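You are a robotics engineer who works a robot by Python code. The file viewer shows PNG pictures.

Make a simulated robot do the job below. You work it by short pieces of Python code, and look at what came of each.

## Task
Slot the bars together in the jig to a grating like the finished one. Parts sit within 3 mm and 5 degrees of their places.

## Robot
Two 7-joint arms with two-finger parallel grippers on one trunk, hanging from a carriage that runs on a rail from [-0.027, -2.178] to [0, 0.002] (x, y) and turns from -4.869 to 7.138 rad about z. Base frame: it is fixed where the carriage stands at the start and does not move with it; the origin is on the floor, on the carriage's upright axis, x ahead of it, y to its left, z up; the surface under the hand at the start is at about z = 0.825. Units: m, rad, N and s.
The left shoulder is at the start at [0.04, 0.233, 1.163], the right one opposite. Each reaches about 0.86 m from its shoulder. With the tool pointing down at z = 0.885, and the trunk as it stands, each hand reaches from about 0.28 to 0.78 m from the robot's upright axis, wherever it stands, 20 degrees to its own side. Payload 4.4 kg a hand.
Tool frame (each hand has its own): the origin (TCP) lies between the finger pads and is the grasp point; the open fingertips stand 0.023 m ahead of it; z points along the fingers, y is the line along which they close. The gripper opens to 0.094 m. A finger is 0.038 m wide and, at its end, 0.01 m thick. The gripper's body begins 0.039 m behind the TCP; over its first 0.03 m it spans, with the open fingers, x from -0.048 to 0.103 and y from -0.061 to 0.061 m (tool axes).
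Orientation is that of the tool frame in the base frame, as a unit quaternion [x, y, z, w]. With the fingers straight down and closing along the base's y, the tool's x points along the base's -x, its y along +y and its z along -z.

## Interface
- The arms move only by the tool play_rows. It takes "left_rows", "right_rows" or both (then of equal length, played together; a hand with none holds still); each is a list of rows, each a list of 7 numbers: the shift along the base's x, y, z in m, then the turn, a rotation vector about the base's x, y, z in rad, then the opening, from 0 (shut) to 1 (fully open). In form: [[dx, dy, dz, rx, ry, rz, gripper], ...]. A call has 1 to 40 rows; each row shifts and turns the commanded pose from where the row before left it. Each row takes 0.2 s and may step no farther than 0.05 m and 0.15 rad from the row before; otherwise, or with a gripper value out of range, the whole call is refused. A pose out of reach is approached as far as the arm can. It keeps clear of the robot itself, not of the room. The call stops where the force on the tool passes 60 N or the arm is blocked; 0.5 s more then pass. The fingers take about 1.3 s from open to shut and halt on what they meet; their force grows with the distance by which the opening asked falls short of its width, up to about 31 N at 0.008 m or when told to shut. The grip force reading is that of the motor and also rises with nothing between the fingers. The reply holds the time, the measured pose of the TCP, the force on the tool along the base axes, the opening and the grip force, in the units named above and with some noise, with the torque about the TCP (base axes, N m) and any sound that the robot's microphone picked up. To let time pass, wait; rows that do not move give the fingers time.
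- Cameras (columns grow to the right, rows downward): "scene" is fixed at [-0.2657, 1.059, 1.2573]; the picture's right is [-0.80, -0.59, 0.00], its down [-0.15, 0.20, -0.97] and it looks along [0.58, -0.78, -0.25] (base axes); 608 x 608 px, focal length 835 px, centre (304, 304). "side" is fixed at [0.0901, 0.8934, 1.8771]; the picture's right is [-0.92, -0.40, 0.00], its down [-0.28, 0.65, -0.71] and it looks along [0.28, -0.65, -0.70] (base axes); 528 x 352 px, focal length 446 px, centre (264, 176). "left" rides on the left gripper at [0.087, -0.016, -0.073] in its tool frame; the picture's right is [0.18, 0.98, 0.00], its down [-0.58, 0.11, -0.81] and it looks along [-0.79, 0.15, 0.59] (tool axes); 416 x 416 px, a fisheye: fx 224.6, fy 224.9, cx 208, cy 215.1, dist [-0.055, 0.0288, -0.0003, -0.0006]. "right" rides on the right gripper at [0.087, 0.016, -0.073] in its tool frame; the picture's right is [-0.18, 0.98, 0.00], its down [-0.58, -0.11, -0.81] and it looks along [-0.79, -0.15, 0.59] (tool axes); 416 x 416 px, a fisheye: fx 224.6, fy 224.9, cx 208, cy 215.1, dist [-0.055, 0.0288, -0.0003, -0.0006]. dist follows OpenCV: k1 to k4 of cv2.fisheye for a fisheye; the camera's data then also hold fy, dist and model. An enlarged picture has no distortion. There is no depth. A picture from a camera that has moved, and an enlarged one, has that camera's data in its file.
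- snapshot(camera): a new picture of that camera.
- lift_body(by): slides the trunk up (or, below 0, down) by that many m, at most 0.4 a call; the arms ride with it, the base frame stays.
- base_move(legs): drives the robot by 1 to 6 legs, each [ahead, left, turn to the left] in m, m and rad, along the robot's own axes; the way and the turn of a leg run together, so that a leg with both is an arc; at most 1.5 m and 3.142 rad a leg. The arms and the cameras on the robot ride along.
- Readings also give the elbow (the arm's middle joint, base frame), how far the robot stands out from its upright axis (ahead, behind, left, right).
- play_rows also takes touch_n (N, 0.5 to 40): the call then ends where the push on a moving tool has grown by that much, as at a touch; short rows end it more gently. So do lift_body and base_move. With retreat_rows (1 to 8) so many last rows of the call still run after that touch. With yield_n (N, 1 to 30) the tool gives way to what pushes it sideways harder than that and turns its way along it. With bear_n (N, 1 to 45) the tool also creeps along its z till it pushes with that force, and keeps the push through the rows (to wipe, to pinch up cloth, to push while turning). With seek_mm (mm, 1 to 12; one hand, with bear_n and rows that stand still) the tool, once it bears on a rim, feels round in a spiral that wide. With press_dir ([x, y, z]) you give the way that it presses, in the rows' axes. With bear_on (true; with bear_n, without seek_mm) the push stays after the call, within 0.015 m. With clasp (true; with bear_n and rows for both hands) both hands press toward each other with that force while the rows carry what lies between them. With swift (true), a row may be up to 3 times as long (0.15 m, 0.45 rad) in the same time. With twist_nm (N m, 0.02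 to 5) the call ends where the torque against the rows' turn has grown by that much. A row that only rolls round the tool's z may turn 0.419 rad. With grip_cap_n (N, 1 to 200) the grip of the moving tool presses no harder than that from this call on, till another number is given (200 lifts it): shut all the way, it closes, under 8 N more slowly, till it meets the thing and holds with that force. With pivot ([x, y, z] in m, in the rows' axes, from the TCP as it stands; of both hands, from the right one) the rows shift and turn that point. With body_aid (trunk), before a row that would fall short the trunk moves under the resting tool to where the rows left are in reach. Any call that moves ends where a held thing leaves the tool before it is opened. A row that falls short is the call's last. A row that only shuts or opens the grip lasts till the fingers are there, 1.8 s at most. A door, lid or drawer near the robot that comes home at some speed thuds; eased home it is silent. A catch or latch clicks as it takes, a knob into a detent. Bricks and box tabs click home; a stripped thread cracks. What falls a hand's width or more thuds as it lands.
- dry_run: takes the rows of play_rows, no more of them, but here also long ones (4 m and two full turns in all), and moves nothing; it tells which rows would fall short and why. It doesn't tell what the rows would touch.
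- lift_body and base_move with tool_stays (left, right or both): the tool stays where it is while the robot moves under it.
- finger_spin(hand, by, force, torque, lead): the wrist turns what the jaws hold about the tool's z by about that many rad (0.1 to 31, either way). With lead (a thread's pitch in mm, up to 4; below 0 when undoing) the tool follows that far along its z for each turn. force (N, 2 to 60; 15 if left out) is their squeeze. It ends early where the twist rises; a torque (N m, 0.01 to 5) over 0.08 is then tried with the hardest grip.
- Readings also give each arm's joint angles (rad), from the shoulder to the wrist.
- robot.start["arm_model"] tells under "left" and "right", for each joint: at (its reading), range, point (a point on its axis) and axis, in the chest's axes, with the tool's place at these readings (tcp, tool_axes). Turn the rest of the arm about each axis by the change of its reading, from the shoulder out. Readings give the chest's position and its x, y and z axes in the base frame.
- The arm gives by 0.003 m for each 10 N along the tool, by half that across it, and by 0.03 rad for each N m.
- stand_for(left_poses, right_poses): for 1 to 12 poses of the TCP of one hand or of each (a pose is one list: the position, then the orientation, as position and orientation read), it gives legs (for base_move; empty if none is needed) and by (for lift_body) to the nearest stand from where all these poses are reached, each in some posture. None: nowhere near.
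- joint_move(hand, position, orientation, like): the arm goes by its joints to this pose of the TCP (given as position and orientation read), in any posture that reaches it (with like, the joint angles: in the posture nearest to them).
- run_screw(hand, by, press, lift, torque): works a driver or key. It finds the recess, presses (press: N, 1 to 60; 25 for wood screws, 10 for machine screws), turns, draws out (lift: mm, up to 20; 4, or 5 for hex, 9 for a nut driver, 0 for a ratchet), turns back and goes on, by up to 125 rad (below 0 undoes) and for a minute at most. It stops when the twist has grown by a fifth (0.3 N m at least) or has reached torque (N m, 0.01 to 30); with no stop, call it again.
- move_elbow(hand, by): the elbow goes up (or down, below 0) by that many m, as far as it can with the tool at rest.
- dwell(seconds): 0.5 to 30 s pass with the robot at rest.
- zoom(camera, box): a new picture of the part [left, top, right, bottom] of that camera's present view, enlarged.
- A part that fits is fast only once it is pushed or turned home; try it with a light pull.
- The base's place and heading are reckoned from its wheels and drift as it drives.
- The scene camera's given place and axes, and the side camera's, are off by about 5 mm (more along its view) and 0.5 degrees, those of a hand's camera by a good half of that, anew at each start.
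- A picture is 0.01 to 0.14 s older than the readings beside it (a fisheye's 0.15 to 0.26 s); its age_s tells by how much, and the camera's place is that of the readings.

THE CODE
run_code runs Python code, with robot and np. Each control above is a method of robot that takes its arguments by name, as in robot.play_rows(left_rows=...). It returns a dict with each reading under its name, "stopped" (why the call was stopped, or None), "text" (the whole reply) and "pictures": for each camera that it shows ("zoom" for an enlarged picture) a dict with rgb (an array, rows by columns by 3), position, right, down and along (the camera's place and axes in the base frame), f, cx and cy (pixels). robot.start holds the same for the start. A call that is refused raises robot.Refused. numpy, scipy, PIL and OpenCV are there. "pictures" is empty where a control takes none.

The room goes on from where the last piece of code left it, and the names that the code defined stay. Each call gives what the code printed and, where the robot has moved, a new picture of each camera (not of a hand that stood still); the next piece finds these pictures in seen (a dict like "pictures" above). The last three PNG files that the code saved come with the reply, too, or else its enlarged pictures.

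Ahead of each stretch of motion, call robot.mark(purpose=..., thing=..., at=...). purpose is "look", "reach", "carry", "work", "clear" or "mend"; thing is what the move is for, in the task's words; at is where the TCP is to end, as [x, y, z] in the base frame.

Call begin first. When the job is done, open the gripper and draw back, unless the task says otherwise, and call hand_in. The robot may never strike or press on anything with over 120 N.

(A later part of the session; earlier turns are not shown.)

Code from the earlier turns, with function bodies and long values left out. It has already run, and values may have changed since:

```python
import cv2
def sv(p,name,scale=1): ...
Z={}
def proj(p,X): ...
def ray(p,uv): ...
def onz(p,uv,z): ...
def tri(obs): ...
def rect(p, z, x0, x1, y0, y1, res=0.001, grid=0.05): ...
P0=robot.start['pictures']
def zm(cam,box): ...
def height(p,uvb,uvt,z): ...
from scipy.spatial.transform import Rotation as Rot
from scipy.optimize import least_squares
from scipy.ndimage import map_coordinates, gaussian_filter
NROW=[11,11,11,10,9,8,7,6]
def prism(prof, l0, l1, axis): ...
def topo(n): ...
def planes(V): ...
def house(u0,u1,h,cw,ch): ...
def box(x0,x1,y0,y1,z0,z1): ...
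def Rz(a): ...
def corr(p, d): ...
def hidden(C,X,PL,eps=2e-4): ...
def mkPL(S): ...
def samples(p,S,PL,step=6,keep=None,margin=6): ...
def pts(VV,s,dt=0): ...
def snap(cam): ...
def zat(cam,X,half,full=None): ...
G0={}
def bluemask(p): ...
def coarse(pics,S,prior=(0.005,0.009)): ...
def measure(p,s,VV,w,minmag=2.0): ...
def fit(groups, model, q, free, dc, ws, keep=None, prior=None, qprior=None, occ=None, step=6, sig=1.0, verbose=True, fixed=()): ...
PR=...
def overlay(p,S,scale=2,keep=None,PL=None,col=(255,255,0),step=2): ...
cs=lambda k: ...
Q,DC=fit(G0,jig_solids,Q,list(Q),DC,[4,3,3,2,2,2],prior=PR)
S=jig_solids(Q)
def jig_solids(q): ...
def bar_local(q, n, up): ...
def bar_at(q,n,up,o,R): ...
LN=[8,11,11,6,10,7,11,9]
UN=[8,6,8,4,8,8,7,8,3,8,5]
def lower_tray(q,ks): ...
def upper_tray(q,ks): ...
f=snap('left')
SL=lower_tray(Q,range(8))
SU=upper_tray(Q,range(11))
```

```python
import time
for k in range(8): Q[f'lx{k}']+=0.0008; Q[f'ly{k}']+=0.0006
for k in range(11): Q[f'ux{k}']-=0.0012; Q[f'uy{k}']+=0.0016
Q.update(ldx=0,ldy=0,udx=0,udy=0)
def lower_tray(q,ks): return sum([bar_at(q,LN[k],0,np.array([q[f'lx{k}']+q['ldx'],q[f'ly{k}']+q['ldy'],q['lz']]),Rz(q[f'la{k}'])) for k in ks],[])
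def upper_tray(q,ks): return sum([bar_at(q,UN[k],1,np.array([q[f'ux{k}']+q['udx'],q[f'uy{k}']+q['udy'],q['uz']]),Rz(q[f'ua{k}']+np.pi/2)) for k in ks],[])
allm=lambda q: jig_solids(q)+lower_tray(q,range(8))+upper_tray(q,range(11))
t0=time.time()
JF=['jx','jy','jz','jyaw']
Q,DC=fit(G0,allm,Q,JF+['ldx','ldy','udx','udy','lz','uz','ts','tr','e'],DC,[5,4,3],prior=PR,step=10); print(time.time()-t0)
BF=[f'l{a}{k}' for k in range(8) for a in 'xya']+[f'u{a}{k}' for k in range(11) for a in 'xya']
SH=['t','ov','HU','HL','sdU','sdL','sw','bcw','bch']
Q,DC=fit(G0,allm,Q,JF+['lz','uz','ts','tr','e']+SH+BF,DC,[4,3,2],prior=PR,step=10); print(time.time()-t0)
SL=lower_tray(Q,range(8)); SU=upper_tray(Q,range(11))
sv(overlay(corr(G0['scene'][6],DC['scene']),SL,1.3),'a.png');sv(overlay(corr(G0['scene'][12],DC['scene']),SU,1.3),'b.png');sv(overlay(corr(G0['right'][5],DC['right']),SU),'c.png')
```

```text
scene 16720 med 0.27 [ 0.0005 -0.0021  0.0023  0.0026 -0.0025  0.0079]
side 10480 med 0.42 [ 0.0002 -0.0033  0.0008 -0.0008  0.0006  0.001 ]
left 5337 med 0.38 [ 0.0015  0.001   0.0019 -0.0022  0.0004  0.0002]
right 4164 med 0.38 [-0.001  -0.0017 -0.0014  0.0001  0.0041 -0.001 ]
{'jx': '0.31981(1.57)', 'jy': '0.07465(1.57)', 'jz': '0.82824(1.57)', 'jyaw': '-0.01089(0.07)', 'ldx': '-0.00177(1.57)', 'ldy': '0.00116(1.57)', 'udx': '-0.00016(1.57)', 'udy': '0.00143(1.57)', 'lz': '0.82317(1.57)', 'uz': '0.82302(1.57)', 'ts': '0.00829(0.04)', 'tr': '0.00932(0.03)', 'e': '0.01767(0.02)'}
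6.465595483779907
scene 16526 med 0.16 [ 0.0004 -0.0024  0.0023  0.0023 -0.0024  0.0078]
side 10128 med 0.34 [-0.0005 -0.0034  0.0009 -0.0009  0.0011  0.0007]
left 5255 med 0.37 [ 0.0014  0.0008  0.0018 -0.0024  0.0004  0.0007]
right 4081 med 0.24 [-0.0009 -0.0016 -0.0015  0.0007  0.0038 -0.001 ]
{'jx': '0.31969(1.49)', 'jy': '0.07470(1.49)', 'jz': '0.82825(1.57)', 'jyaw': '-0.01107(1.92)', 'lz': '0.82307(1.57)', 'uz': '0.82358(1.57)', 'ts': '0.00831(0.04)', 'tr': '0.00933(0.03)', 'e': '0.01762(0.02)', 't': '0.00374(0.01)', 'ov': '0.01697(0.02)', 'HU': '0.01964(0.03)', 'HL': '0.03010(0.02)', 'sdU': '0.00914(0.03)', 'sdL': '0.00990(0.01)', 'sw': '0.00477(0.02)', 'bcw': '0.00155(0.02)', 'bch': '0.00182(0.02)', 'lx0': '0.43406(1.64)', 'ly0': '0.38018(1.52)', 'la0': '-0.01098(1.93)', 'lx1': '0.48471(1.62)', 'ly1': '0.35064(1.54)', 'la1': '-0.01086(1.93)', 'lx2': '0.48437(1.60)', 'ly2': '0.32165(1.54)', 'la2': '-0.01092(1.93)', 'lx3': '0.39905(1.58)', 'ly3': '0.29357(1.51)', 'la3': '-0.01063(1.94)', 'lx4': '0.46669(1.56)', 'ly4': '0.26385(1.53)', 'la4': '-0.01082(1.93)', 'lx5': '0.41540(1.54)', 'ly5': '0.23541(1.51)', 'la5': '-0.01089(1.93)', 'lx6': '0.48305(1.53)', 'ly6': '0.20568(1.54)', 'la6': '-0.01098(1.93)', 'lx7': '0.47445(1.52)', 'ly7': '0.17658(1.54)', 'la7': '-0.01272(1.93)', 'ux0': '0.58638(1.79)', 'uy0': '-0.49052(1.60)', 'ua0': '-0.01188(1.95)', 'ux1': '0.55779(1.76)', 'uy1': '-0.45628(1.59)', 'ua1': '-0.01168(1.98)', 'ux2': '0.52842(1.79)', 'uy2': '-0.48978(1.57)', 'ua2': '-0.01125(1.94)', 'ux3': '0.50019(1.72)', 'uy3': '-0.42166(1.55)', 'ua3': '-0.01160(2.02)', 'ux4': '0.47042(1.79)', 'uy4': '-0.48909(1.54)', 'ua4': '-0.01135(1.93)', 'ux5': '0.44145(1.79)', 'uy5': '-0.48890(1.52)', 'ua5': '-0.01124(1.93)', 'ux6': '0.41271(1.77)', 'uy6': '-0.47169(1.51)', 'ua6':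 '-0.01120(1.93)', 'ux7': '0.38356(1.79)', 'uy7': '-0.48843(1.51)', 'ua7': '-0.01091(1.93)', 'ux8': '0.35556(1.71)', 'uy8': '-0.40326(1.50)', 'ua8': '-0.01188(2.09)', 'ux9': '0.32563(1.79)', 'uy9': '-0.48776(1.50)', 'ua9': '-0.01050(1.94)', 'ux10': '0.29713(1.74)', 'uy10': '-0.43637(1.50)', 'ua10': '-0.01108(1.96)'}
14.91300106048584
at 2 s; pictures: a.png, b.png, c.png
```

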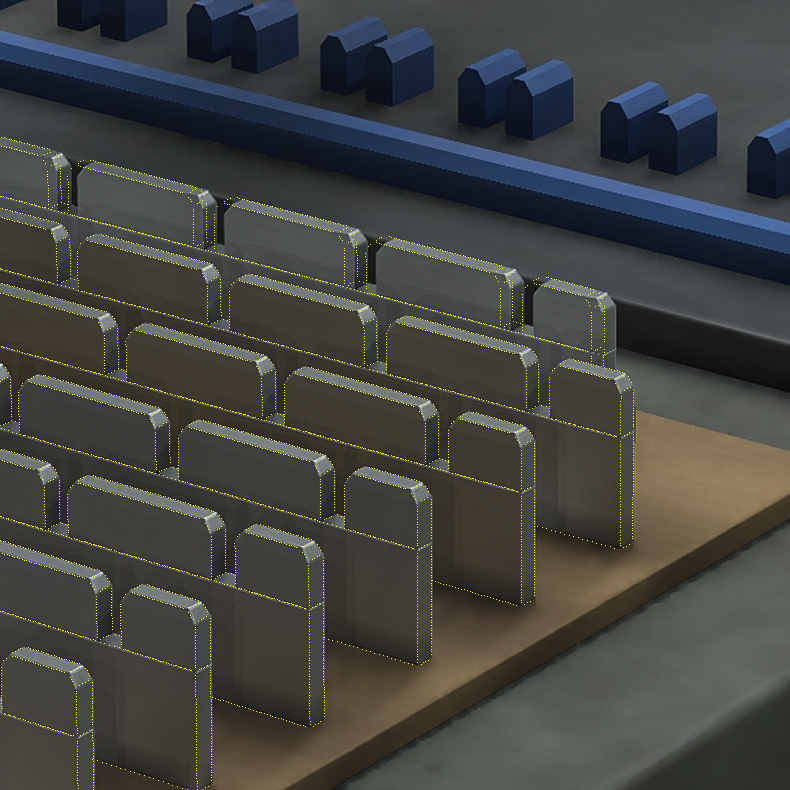

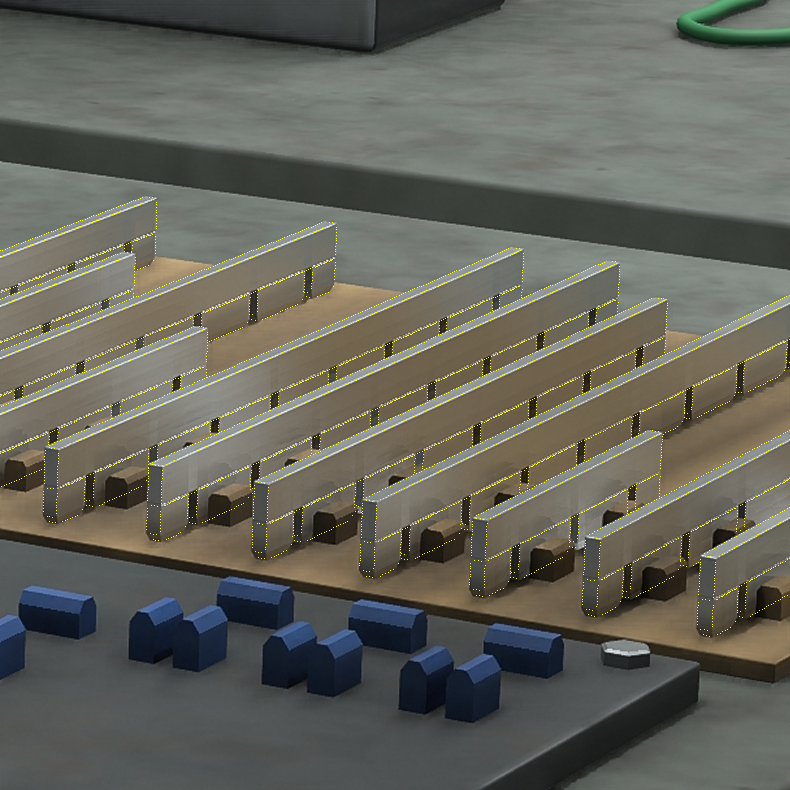

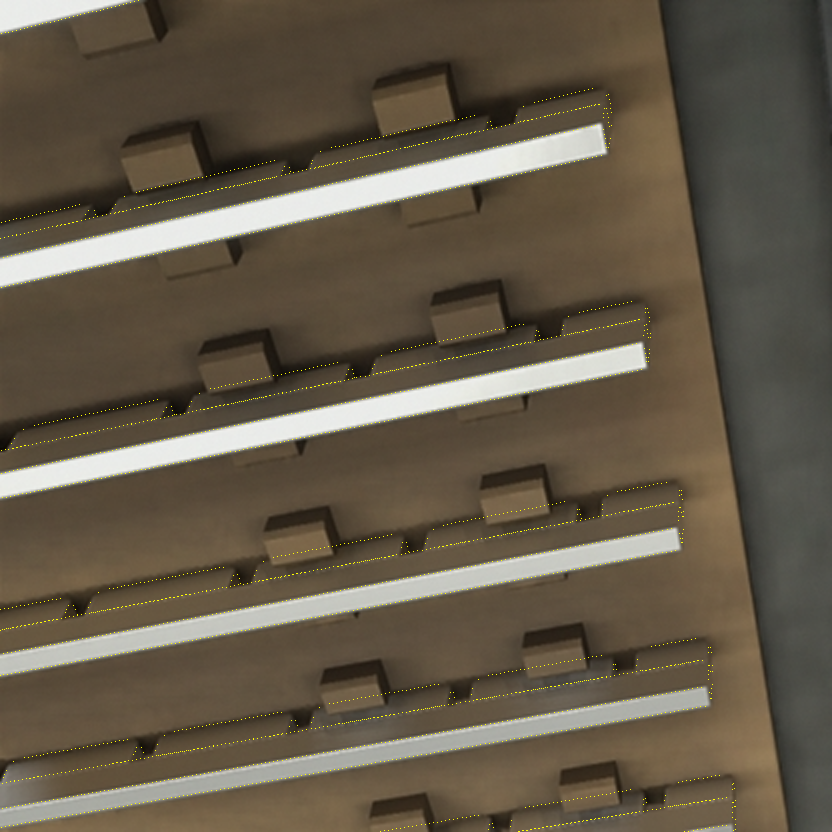

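```python
Q['lx7']-=0.0012; Q['ly7']+=0.0003; Q['la7']=-0.011
Q.update(t=0.00375,ov=0.017,HU=0.020,HL=0.030,sdU=0.010,sdL=0.010,sw=0.0048,uz=0.8231)
Q,DC=fit(G0,allm,Q,JF+['lz','uz']+BF,DC,[3,2],prior=PR,step=10,verbose=False)
print({k:round(Q[k],5) for k in JF+['lz','uz','lx7','ly7','la7']},DC)
st=robot.start
def Tof(r,h):
    T=np.eye(4); T[:3,:3]=Rot.from_quat(r[h+'_orientation']).as_matrix(); T[:3,3]=r[h+'_position']; return T
def Tcam(p):
    A=np.stack([p['right'],p['down'],p['along']],1); u,_,vt=np.linalg.svd(A); T=np.eye(4); T[:3,:3]=u@vt; T[:3,3]=p['position']; return T
def setcam(p,T):
    o=dict(p); o['position']=T[:3,3]; o['right'],o['down'],o['along']=T[:3,0],T[:3,1],T[:3,2]; return o
inv=np.linalg.inv
for h in ['left','right']: print(h,'\n',inv(Tof(st,h))@Tcam(P0[h]))
def fingers(q):
    o=q['op']/2; S=[box(-q['fw'],q['fw'],o,o+q['ft'],q['fz0'],q['fz1']),box(-q['fw'],q['fw'],-o-q['ft'],-o,q['fz0'],q['fz1'])]
    return S
FQ=dict(op=0.094,fw=0.019,ft=0.004,fz0=-0.023,fz1=0.023)
FP={}
for h in ['left','right']:
    f=snap(h); T=Tof(st,h); FP[h]=[]
    for y in (-0.049,0.049):
        z=zat(h,(T@[0.005,y,0.005,1])[:3],62,f); FP[h].append(setcam(z,inv(T)@Tcam(z)))
    sv(np.hstack([overlay(corr(z,DC[h]),fingers(FQ),1.5) for z in FP[h]]),h+'.png')
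```

```text
{'jx': np.float64(0.31987), 'jy': np.float64(0.07465), 'jz': np.float64(0.82831), 'jyaw': np.float64(-0.01103), 'lz': np.float64(0.82321), 'uz': np.float64(0.82336), 'lx7': np.float64(0.47238), 'ly7': np.float64(0.17682), 'la7': np.float64(-0.01353)} {'scene': array([ 0.0003, -0.0025,  0.0023,  0.0023, -0.0024,  0.0078]), 'side': array([-0.0003, -0.0036,  0.001 , -0.0009,  0.0009,  0.0009]), 'left': array([ 0.0014,  0.0009,  0.0019, -0.0026,  0.0003,  0.0006]), 'right': array([-0.0008, -0.0019, -0.0017, -0.0007,  0.0038, -0.0011])}
left 
 [[ 0.1848 -0.5812 -0.7925  0.0874]
 [ 0.9828  0.107   0.1508 -0.0176]
 [-0.0029 -0.8067  0.5909 -0.0736]
 [ 0.      0.      0.      1.    ]]
right 
 [[-0.1855 -0.5802 -0.7931  0.0857]
 [ 0.9827 -0.1107 -0.1488  0.0164]
 [-0.0014 -0.8069  0.5906 -0.073 ]
 [ 0.      0.      0.      1.    ]]
at 2 s; pictures: left.png, right.png
```

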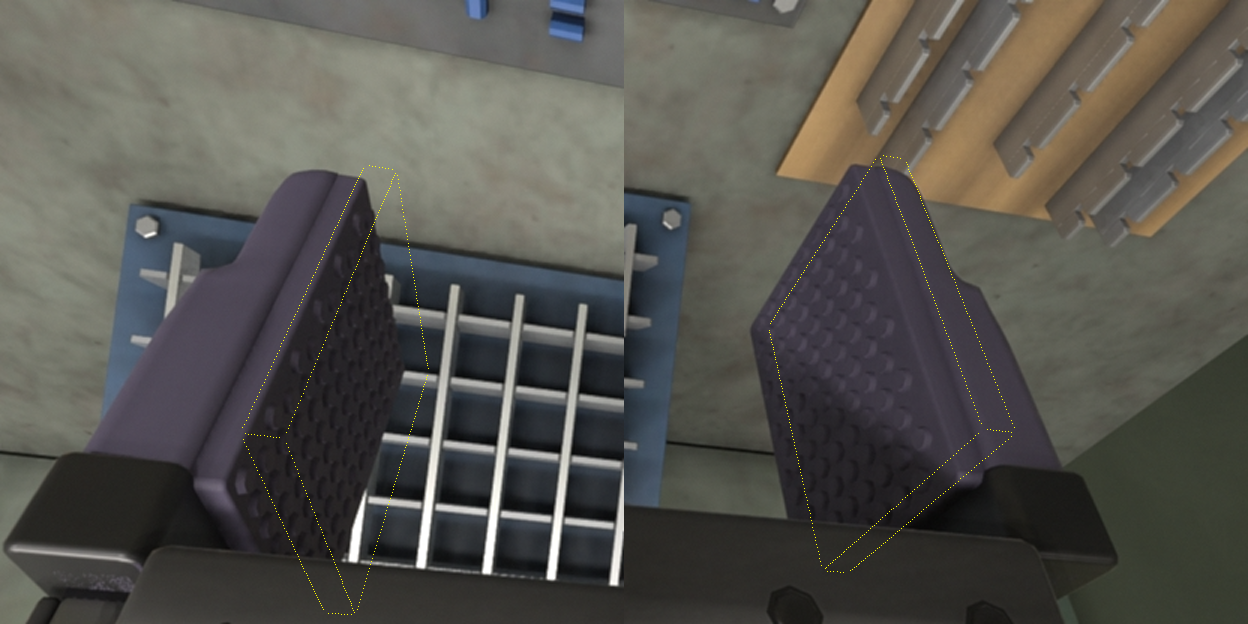

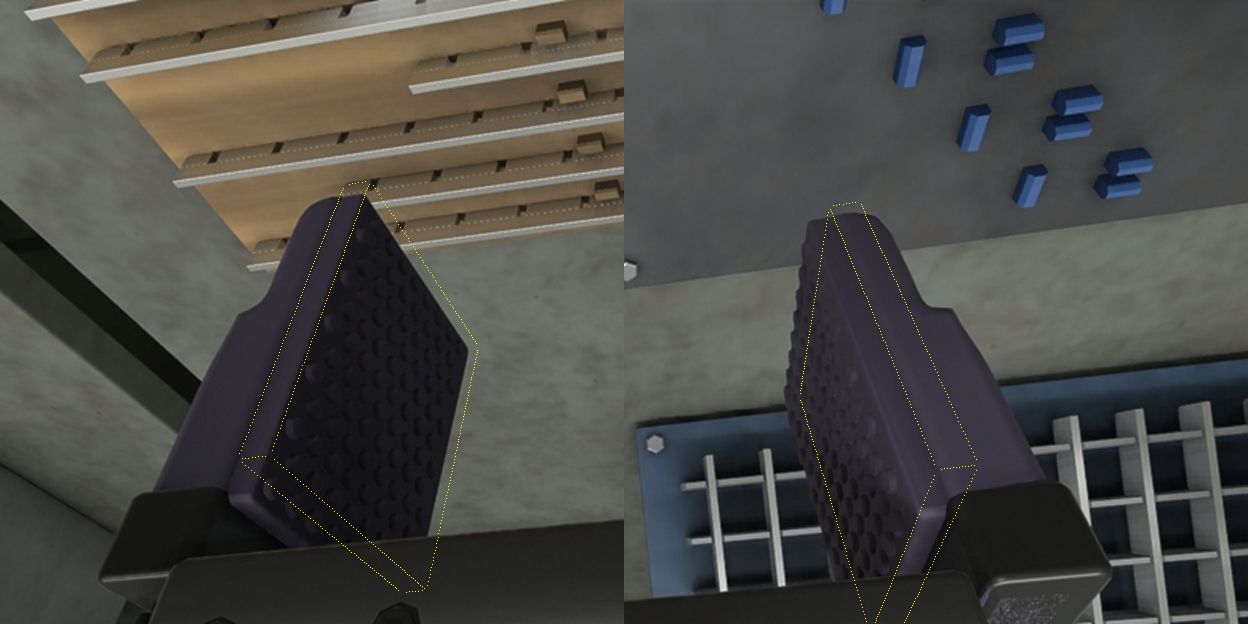

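```python
man={'left':[[(366,177),(404,368),(337,173)],[(228,165),(127,329),(256,167)]],
     'right':[[(365,195),(470,350),(341,196)],[(186,219),(166,395),(212,213)]]}
TC={}
for h in ['left','right']:
    def res(x):
        d=x[:6]; o=[]
        for z,sg,mp in zip(FP[h],(-1,1),man[h]):
            X=np.array([[.0185,sg*.0475,.0225],[-.0185,sg*.0475,.0225],[.0185,sg*(.0475+x[6]),.0225]])
            o.append((proj(corr(z,d),X)-np.array(mp)/1.5).ravel()/1.5)
        return np.concatenate(o+[(d[3:]-DC[h][3:])/0.001])
    r=least_squares(res,np.r_[DC[h],0.004],x_scale=0.001); TC[h]=Tcam(corr(FP[h][0],r.x[:6]))
    print(h,r.x,np.round(r.fun,1),'\n',TC[h])
    Tw=Tcam(corr(P0[h],DC[h]))@inv(TC[h]); print('fingers in model frame',Tw[:3,3],'reading',st[h+'_position'],'rot',Rot.from_matrix(Tw[:3,:3]@Tof(st,h)[:3,:3].T).as_rotvec())
    sv(np.hstack([overlay(corr(z,r.x[:6]),fingers(FQ),1.5) for z in FP[h]]),h+'.png')
```

```text
left [ 0.005   0.0008  0.0012 -0.0026  0.0004  0.0001  0.0039] [ 0.5  0.2  0.2  1.8 -0.5 -0.2  0.6 -1.1 -0.1 -0.5 -0.6 -0.2 -0.   0.1 -0.5] 
 [[ 0.1851 -0.5791 -0.7939  0.0869]
 [ 0.9827  0.1065  0.1514 -0.0124]
 [-0.0031 -0.8083  0.5888 -0.0735]
 [ 0.      0.      0.      1.    ]]
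fingers in model frame [ 0.4772 -0.0317  1.1306] reading [0.4759, -0.0282, 1.131] rot [ 0.0003  0.0001 -0.0004]
right [ 0.001  -0.0019 -0.0048 -0.0007  0.0036 -0.0003  0.0035] [-0.4 -1.4 -0.4 -0.8  0.5 -0.3  0.6  0.1 -1.3  1.5  0.6  0.9  0.1 -0.3  0.8] 
 [[-0.1824 -0.5797 -0.7941  0.0904]
 [ 0.9832 -0.1102 -0.1454  0.0183]
 [-0.0032 -0.8073  0.5901 -0.0743]
 [ 0.      0.      0.      1.    ]]
fingers in model frame [ 0.3996 -0.3361  1.0909] reading [0.3975, -0.3338, 1.0928] rot [-0.0005  0.      0.0007]
at 2 s; pictures: left.png, right.png
```

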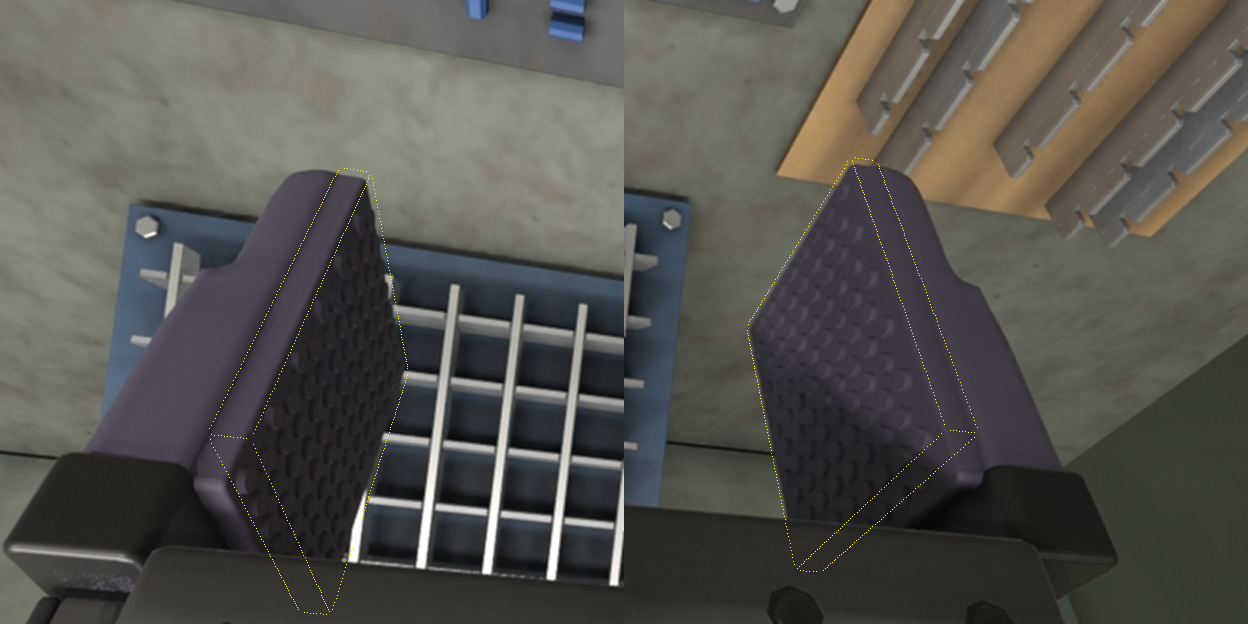

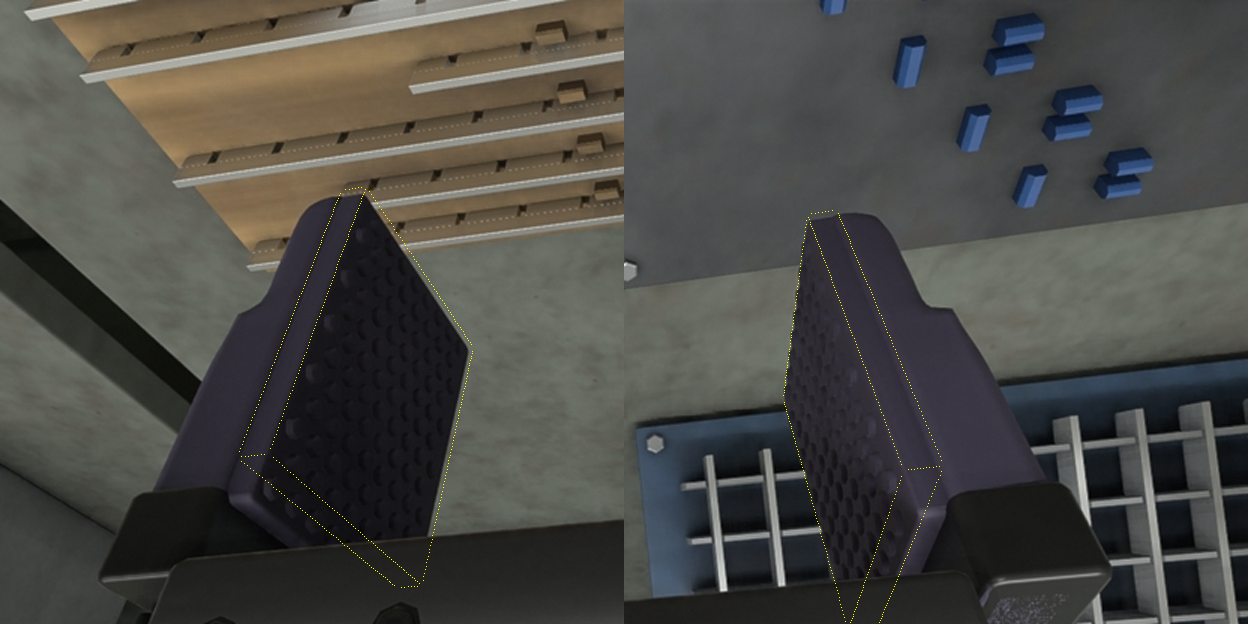

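```python
R0=np.diag([-1.,1,-1])
LAST={'r':robot.start}
B={'left':np.array([0.0013,-0.0035,-0.0004]),'right':np.array([0.0021,-0.0023,-0.0019])}   # model frame minus reading
GR={'left':1.0,'right':1.0}
def pose(p,yaw):
    T=np.eye(4); T[:3,:3]=Rz(yaw)@R0; T[:3,3]=p; return T
def rounded(P,rad,n=24):
    P=[np.array(p,float) for p in P]; out=[P[0]]
    for i in range(1,len(P)-1):
        a,b,c=P[i-1],P[i],P[i+1]; r=rad[i-1] if np.ndim(rad) else rad
        r=r if np.ndim(r) else (r,r)
        la,lc=np.linalg.norm(b-a),np.linalg.norm(c-b)
        s=b+(a-b)*min(r[0],la*(0.5 if i>1 else 1))/la; e=b+(c-b)*min(r[1],lc*(0.5 if i<len(P)-2 else 1))/lc
        out+=[(1-t)**2*s+2*t*(1-t)*b+t*t*e for t in np.linspace(0,1,n)]
    out.append(P[-1]); out=np.array(out); D=[out[0]]
    for a,b in zip(out[:-1],out[1:]):
        m=max(1,int(np.linalg.norm(b-a)/0.001))
        if np.linalg.norm(b-a)>1e-7: D+=[a+(b-a)*(k+1)/m for k in range(m)]
    return np.array(D)
def mkrows(T0,T1,via=(),rad=0.03,g0=1,g1=1,gspan=(0,1),rspan=None,vmax=0.04,wmax=0.13,acc=0.012,v0=0.006,v1=0.004):
    # flowing path from T0 by the via points to T1; the turn runs over rspan (m from the start, m before the end)
    D=rounded([T0[:3,3]]+list(via)+[T1[:3,3]],rad); s=np.r_[0,np.cumsum(np.linalg.norm(np.diff(D,axis=0),axis=1))]; L=s[-1]
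    rv=Rot.from_matrix(T1[:3,:3]@T0[:3,:3].T).as_rotvec(); ang=np.linalg.norm(rv)
    a,b=(0,L) if rspan is None else (rspan[0],L-rspan[1]); u=np.clip((s-a)/(b-a),0,1); fr=0.5*u+0.5*u*u*(3-2*u)
    ds=np.diff(s); v=np.minimum(vmax,wmax/np.maximum(ang*np.gradient(fr,s),1e-6)); v[0]=min(v[0],v0); v[-1]=min(v[-1],v1)
    if len(D)>12:
        tg=np.gradient(D,s,axis=0); kap=gaussian_filter(np.linalg.norm(np.gradient(tg,s,axis=0),axis=1),2); v=np.minimum(v,np.sqrt(acc/np.maximum(kap,1e-3)))
    for i in range(1,len(v)): v[i]=min(v[i],np.sqrt(v[i-1]**2+2*acc*ds[i-1]))
    for i in range(len(v)-2,-1,-1): v[i]=min(v[i],np.sqrt(v[i+1]**2+2*acc*ds[i]))
    t=np.r_[0,np.cumsum(ds/(0.5*(v[1:]+v[:-1])))]; n=int(np.ceil(t[-1])); tt=np.linspace(0,t[-1],n+1)
    Pn=np.stack([np.interp(tt,t,D[:,k]) for k in range(3)],1); Fn=np.interp(tt,t,fr)
    g=g0+(g1-g0)*np.clip((np.arange(1,n+1)/n-gspan[0])/(gspan[1]-gspan[0]),0,1)
    return np.hstack([np.diff(Pn,axis=0),np.diff(Fn)[:,None]*rv,g[:,None]])
def cur(h):
    T=Tof(LAST['r'],h); T[:3,3]+=B[h]; return T
def play(h,rows,**kw):
    rows=np.asarray(rows,float); r=robot.play_rows(**{h+'_rows':rows.tolist()},**kw); LAST['r']=r; GR[h]=float(rows[-1,6])
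    print('t %.1f n%d'%(r['t'],len(rows)),'stop:',r['stopped'],'pos',cur(h)[:3,3],'F',r.get(h+'_mean force',r[h+'_force']),'M',r[h+'_moment'],'op',r[h+'_opening'],'gf',r[h+'_finger_force'],[ (k,r[k]) for k in r if 'sound' in k or 'heard' in k])
    return r
def jig(xl,yl,z): return np.array([Q['jx'],Q['jy'],Q['jz']])+Rz(Q['jyaw'])@[xl,yl,z]
def onerow(T0,T1,g=1): return list(T1[:3,3]-T0[:3,3])+list(Rot.from_matrix(T1[:3,:3]@T0[:3,:3].T).as_rotvec())+[g]
def dry(h,Ts):
    T=cur(h); rows=[]
    for T1 in Ts: rows.append([float(a) for a in onerow(T,T1)]); T=T1
    print(h,robot.dry_run(**{h+'_rows':rows})['text'])
dry('left',[pose([.483,.206,.86],0),pose([.32,-.095,.865],-np.pi/2),pose([.485,.35,.86],0),pose([.558,-.01,.865],-np.pi/2),pose([.434,.38,.86],0)])
dry('right',[pose([.586,-.49,.86],np.pi/2),pose([.44,.075,.875],0),pose([.297,-.436,.86],np.pi/2),pose([.354,-.265,.875],0)])
```

```text
left every row is in reach
right every row is in reach
at 2 s; pictures: scene, side
```

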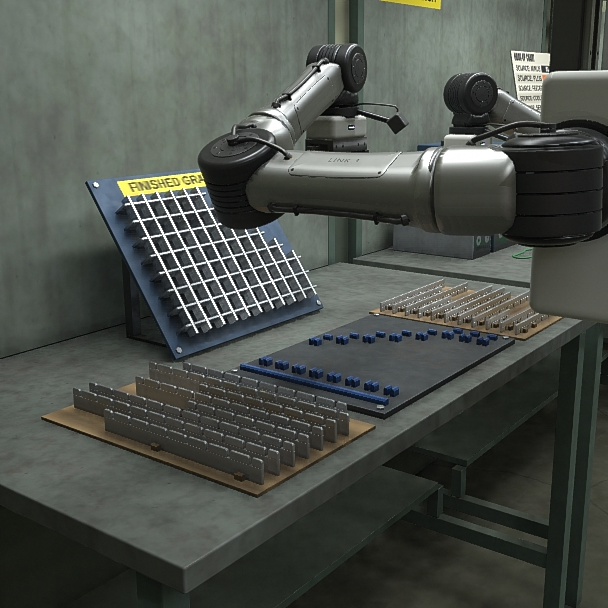

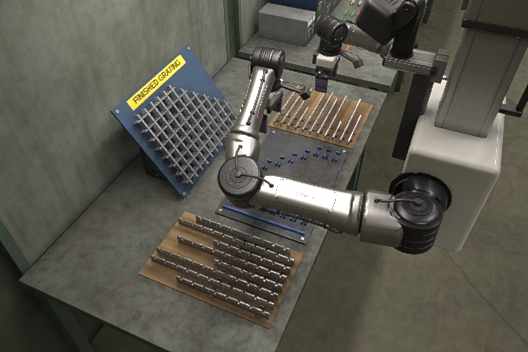

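```python
GZL=0.037   # TCP above a lower bar's bottom
def lpick(k): return np.array([Q[f'lx{k}']+Q['ldx'],Q[f'ly{k}']+Q['ldy'],Q['lz']+GZL])
k=3; tgt=lpick(k)
robot.mark(purpose='reach',thing='lower bar with 6 slots',at=[float(a) for a in tgt-B['left']])
T1=pose(tgt+[0,0,0.032],Q['jyaw'])
rows=mkrows(cur('left'),T1,via=[tgt+[0,0,0.10]],rad=[(0.15,0.06)],g0=1,g1=0.17,gspan=(0,0.7))
r=play('left',rows); print(T1[:3,3],r['left_orientation'],r['left_joint angles'],r['chest position'],r['right_position'])
```

```text
t 5.2 n14 stop: None pos [0.3968 0.2943 0.8917] F [0.2, 1.0, -0.7] M [-0.02, -0.01, -0.01] op 0.016 gf 0.0 []
[0.3975 0.2946 0.8922] [0.004, 1.0, 0.002, -0.002] [1.293, 1.154, -1.595, 2.196, 1.318, -1.419, 1.054] [0.0002, -0.0013, 1.1645] [0.3976, -0.3339, 1.0928]
at 5 s; pictures: scene, left, side
```

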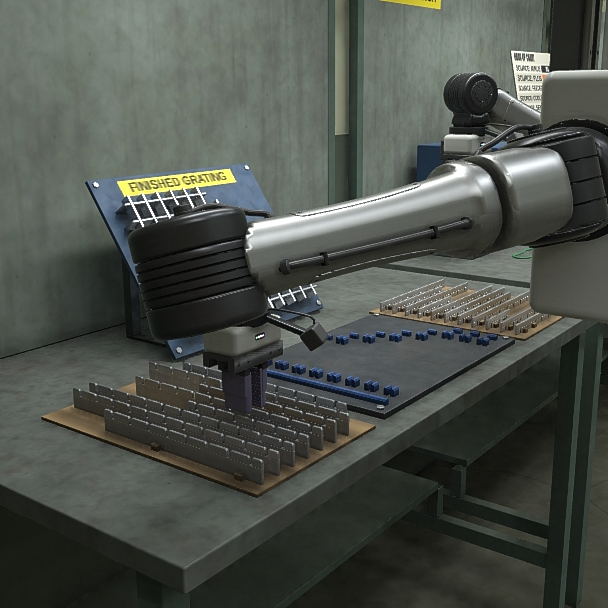

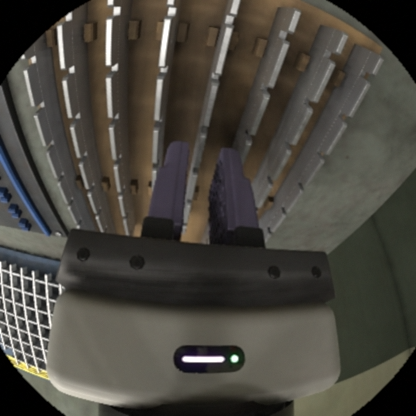

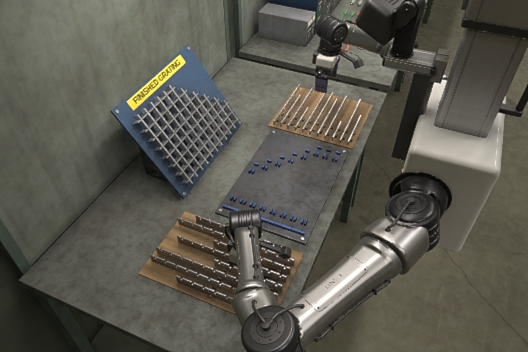

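```python
def Tr(T,S): return [V@T[:3,:3].T+T[:3,3] for V in S]
def hand_occ(op):
    o=op/2-0.0015
    return [box(-.021,.021,o,o+.018,-.045,.025),box(-.021,.021,-o-.018,-o,-.045,.025),box(-.03,.026,-.064,.064,-.12,-.034)]
DK={h:inv(Tcam(P0[h]))@Tof(st,h)@TC[h] for h in TC}     # reported camera -> true camera
CR={h:inv(Tof(st,h))@Tcam(P0[h]) for h in TC}
def handpics(h,spots,half=45):
    f=snap(h); Tt=Tcam(f)@inv(CR[h]); Tt[:3,3]+=B[h]; Tc=Tt@TC[h]
    fm=setcam(f,Tc); zs=[]
    for sp in spots:
        X=sp(Tt) if callable(sp) else sp
        zs.append(setcam(zat(h,np.array(X),half,fm),Tc))
    return Tt,fm,zs
def tl(x,y,z): return lambda T:(T@[x,y,z,1])[:3]
def rv(Ra,Rb): return Rot.from_matrix(Ra[:3,:3]@Rb[:3,:3].T).as_rotvec()
Tt,fm,zs=handpics('left',[tl(.06,0,.045),tl(.06,.06,.045),tl(.06,-.06,.045),tl(0,.08,.045),tl(0,-.08,.045)])
occ=mkPL(Tr(Tt,hand_occ(0.016)))
mdl=lambda q: lower_tray(q,range(8))
_,d=fit({'h':zs},mdl,Q,[],{'h':np.zeros(6)},[14,10,6,4,3,2],occ=lambda k:occ,prior={'h':(np.zeros(6),np.array([.002]*3+[.003]*3))})
Tf=Tcam(corr(zs[0],d['h']))@inv(TC['left'])
print('pred',Tt[:3,3],'cur',cur('left')[:3,3],'meas',Tf[:3,3],'rot meas-pred',rv(Tf,Tt),'meas-target',rv(Tf,T1),'tgt',tgt)
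S=mdl(Q); sv(np.hstack([overlay(corr(z,d['h']),S,1.5,PL=mkPL(S)+occ) for z in zs[:2]]),'a.png')
z=zat('scene',Tf[:3,3]-[0,0,0.02],51); sv(overlay(corr(z,DC['scene']),Tr(Tf,fingers(dict(FQ,op=0.016,ft=0.01))),1.3),'b.png')
```

```text
h 3257 med 0.59 [-0.0001  0.0009 -0.0025 -0.0009 -0.0012  0.0013]
{}
pred [0.3973 0.2956 0.8912] cur [0.3968 0.2943 0.8917] meas [0.396  0.2952 0.8935] rot meas-pred [ 0.0005 -0.0008 -0.0017] meas-target [0.     0.0036 0.0014] tgt [0.3975 0.2946 0.8602]
at 5 s; pictures: a.png, b.png
```

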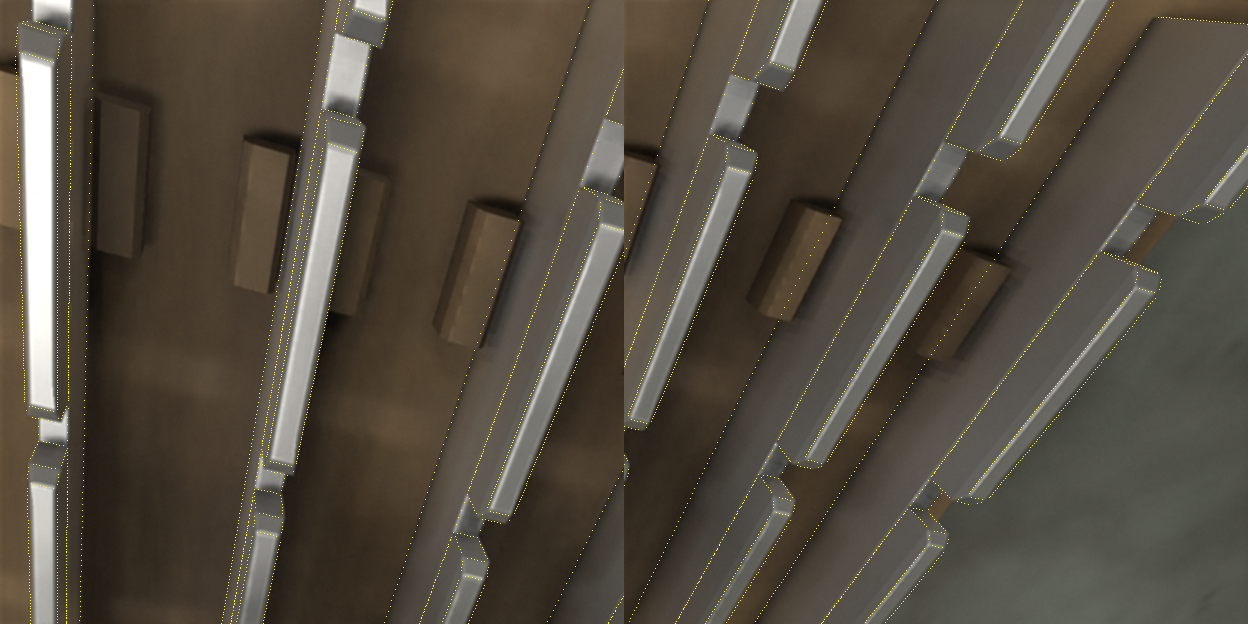

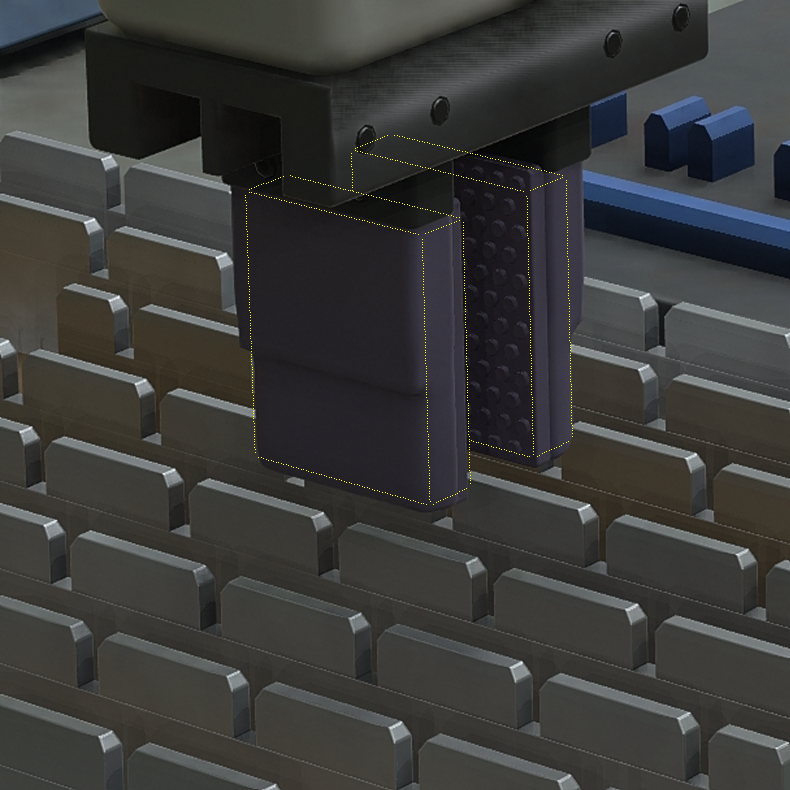

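```python
def frust(x0,x1,t,z0,z1,cx,cy):
    return np.array([[x0,-t,z0],[x1,-t,z0],[x1,t,z0],[x0,t,z0],[x0+cx,-t+cy,z1],[x1-cx,-t+cy,z1],[x1-cx,t-cy,z1],[x0+cx,t-cy,z1]])
def bar_local(q,n,up):
    p=q['p']; t=q['t']/2; L=(n-1)*p/2+q['ov']; H=q['HU'] if up else q['HL']; sd=q['sdU'] if up else q['sdL']; sw=q['sw']/2; ch=q['bch']
    c=(np.arange(n)-(n-1)/2)*p; a=np.r_[-L,c+sw]; b=np.r_[c-sw,L]
    S=[box(-L,L,-t,t,sd,H) if up else box(-L,L,-t,t,0,H-sd)]
    for u0,u1 in zip(a,b):
        if up: S+=[box(u0,u1,-t,t,ch,sd),frust(u0,u1,t,ch,0,q['bcw'],q['bcy'])]
        else: S+=[box(u0,u1,-t,t,H-sd,H-ch),frust(u0,u1,t,H-ch,H,q['bcw'],q['bcy'])]
    return S
Q.update(bcy=0.0008,t=0.0038)
G1={'h1':zs}; D1={'h1':d['h']}; OC1={'h1':occ}
PR['h1']=(np.zeros(6),np.array([.002]*3+[.003]*3))
t0=time.time()
Q2,d2=fit({**G0,**G1},allm,Q,JF+['lz','uz','ldx','ldy','udx','udy','t','sw','bcw','bch','bcy','HL','sdL','ov'],{**DC,**D1},[5,3,2,2],prior=PR,step=10,occ=lambda k:OC1.get(k,[]),qprior={f:(Q[f],1e-5) for f in JF}); print(time.time()-t0)
Tf=Tcam(corr(zs[0],d2['h1']))@inv(TC['left'])
print('pred',Tt[:3,3],'cur',cur('left')[:3,3],'meas',Tf[:3,3],'rot meas-pred',rv(Tf,Tt),'meas-target',rv(Tf,T1),'tgt',tgt)
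S=mdl(Q2); sv(np.hstack([overlay(corr(z,d2['h1']),S,1.5,PL=mkPL(S)+occ,step=4) for z in zs[:2]]),'a.png')
```

```text
scene 17448 med 0.18 [ 0.0003 -0.0026  0.0024  0.0023 -0.0024  0.0078]
side 12398 med 0.30 [ 0.     -0.0039  0.0011 -0.0011  0.0007  0.0009]
left 6298 med 0.42 [ 0.0019  0.0004  0.0016 -0.0039 -0.0004 -0.0005]
right 4840 med 0.35 [-0.0009 -0.0016 -0.0014  0.0003  0.0039 -0.001 ]
h1 2814 med 0.46 [-0.      0.0009 -0.0027 -0.0011 -0.0007  0.0017]
{'jx': '0.31987(0.01)', 'jy': '0.07465(0.01)', 'jz': '0.82831(0.01)', 'jyaw': '-0.01103(0.01)', 'lz': '0.82324(0.02)', 'uz': '0.82333(0.02)', 'ldx': '-0.00190(0.03)', 'ldy': '0.00126(0.03)', 'udx': '-0.00011(0.02)', 'udy': '0.00149(0.04)', 't': '0.00392(0.01)', 'sw': '0.00484(0.02)', 'bcw': '0.00146(0.02)', 'bch': '0.00198(0.01)', 'bcy': '0.00032(0.01)', 'HL': '0.03001(0.02)', 'sdL': '0.00987(0.01)', 'ov': '0.01692(0.02)'}
14.187505006790161
pred [0.3973 0.2956 0.8912] cur [0.3968 0.2943 0.8917] meas [0.3958 0.2952 0.8937] rot meas-pred [ 0.0012 -0.0009 -0.0016] meas-target [0.0007 0.0036 0.0016] tgt [0.3975 0.2946 0.8602]
at 5 s; pictures: a.png
```

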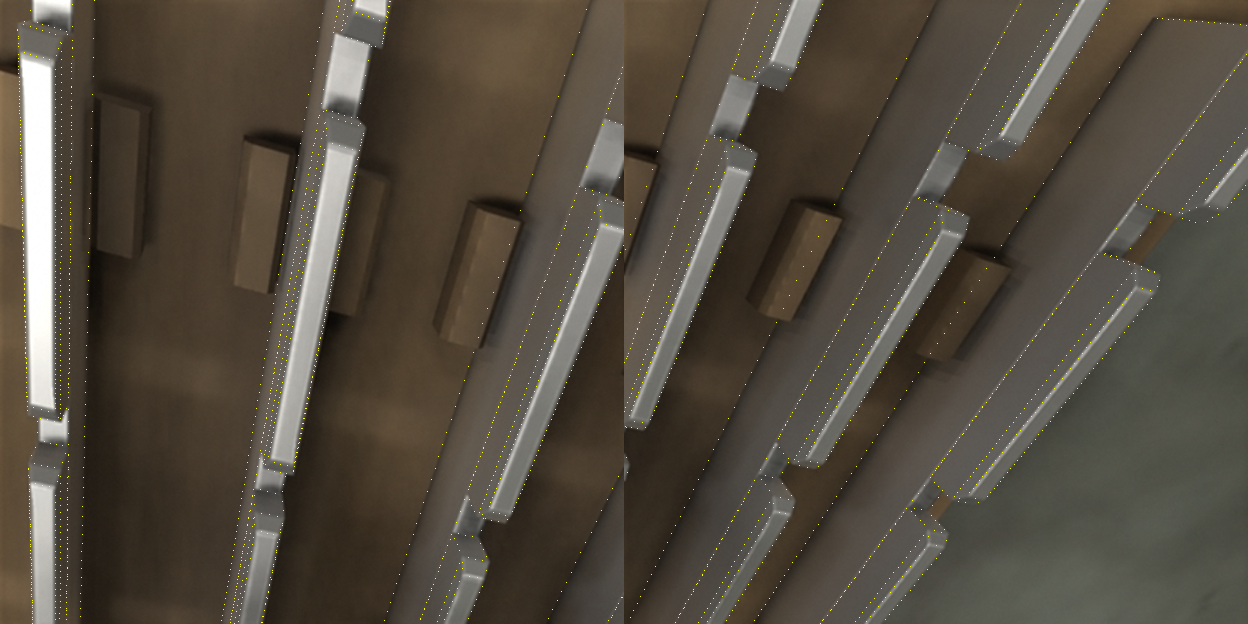

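```python
Q=Q2; DC={k:d2[k] for k in DC}
TC['left'][:3,3]+=[0.0013,-0.0002,-0.0015]
Tf=Tcam(corr(zs[0],d2['h1']))@inv(TC['left'])
B['left']=Tf[:3,3]-np.array(LAST['r']['left_position']); print(B)
tgt=lpick(3); T1=pose(tgt,Q['la3'])
rows=mkrows(Tf,T1,g0=0.17,g1=0.17,rspan=(0,0.012))
r=play('left',np.vstack([rows,[0,0,0,0,0,0,0]])); print(tgt,r['left_orientation'])
```

```text
{'left': array([ 0.0016, -0.0024,  0.0001]), 'right': array([ 0.0021, -0.0023, -0.0019])}
t 6.9 n4 stop: None pos [0.3984 0.2964 0.8595] F [0.6, 0.2, 0.4] M [0.02, 0.02, -0.01] op 0.0038 gf 31.0 []
[0.3974 0.2947 0.8602] [0.005, 1.0, 0.0, 0.004]
at 7 s; pictures: scene, left, side
```

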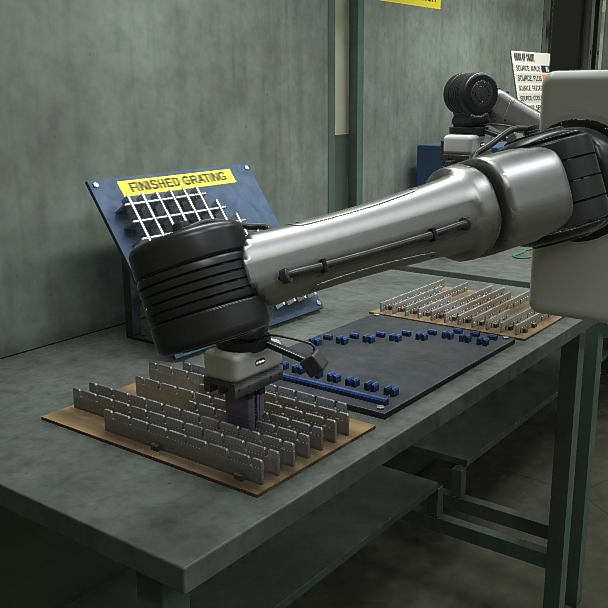

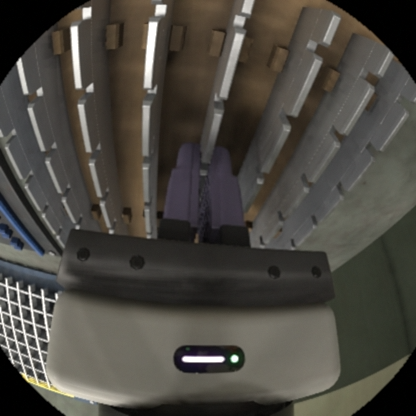

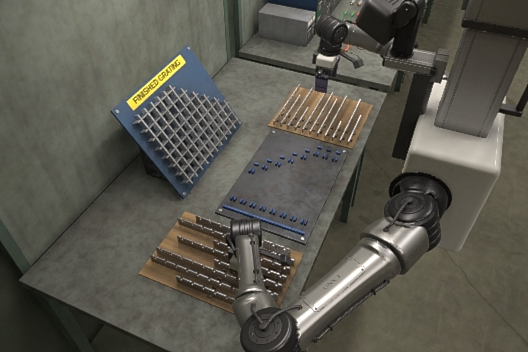

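```python
def barT(q,pre='b'):
    T=np.eye(4); T[:3,:3]=Rot.from_rotvec([q[pre+'rx'],q[pre+'ry'],q[pre+'rz']]).as_matrix(); T[:3,3]=[q[pre+'x'],q[pre+'y'],q[pre+'z']]; return T
BK=['bx','by','bz','brx','bry','brz']
def fitbar(groups,dc,n,up,Tb,static,ws,occ,fixed,sig=(0.002,0.01),prior=None,step=8,verbose=False):
    # Tb: guess of the bar's frame (x along it, z up, origin in the middle of its bottom)
    loc=bar_local(Q,n,up); mdl=lambda q: Tr(Tb@barT(q),loc)+static
    q={k:0. for k in BK}; sg=[sig[0]]*3+[sig[1]]*3 if len(sig)==2 else sig
    q,d=fit(groups,mdl,q,BK,dc,ws,occ=occ,prior=prior,qprior={k:(0,s) for k,s in zip(BK,sg)},fixed=fixed,step=step,verbose=verbose)
    return Tb@barT(q),d
HPRI=(np.zeros(6),np.array([.002]*3+[.003]*3))
Tt,fm,zs=handpics('left',[tl(.06,0,.02),tl(.035,0,.015),tl(.05,.04,.02),tl(.05,-.04,.02),tl(0,.07,.02),tl(0,-.07,.02)])
occ=mkPL(Tr(Tt,hand_occ(0.004)))
Tb0=np.eye(4); Tb0[:3,:3]=Rz(Q['la3']); Tb0[:3,3]=lpick(3)-[0,0,GZL]
Tb,d=fitbar({'h':zs},{'h':np.zeros(6)},6,0,Tb0,lower_tray(Q,[0,1,2,4,5,6,7]),[16,12,8,5,3,2],lambda k:occ,(),prior={'h':HPRI},verbose=True)
Tf=Tcam(corr(zs[0],d['h']))@inv(TC['left'])
print('pred',Tt[:3,3],'cur',cur('left')[:3,3],'meas',Tf[:3,3],'rot meas-pred',rv(Tf,Tt),'meas-target',rv(Tf,T1),'tgt',tgt)
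print('bar in tool\n',inv(Tf)@Tb)
print(LAST['r']['left_joint angles'])
S=Tr(Tb,bar_local(Q,6,0))+lower_tray(Q,[0,1,2,4,5,6,7]); sv(np.hstack([overlay(corr(z,d['h']),S,1.5,PL=mkPL(S)+occ,step=4) for z in zs[:2]]),'a.png')
```

```text
h 2772 med 0.36 [-0.0013 -0.0015  0.002  -0.0016  0.0013  0.0006]
{'bx': '0.00109(0.13)', 'by': '-0.00020(0.06)', 'bz': '-0.00142(0.39)', 'brx': '0.00179(0.86)', 'bry': '-0.00972(5.78)', 'brz': '0.00032(0.99)'}
pred [0.3971 0.2956 0.8594] cur [0.3984 0.2964 0.8595] meas [0.3981 0.2946 0.8571] rot meas-pred [ 0.0015 -0.0013  0.0007] meas-target [-0.0016 -0.0075  0.0013] tgt [0.3974 0.2947 0.8602]
bar in tool
 [[-1.     -0.0009  0.0022 -0.0001]
 [-0.001   1.     -0.0033 -0.0001]
 [-0.0022 -0.0033 -1.      0.0353]
 [ 0.      0.      0.      1.    ]]
[1.23, 1.134, -1.618, 2.161, 1.243, -1.356, 1.056]
at 7 s; pictures: a.png
```

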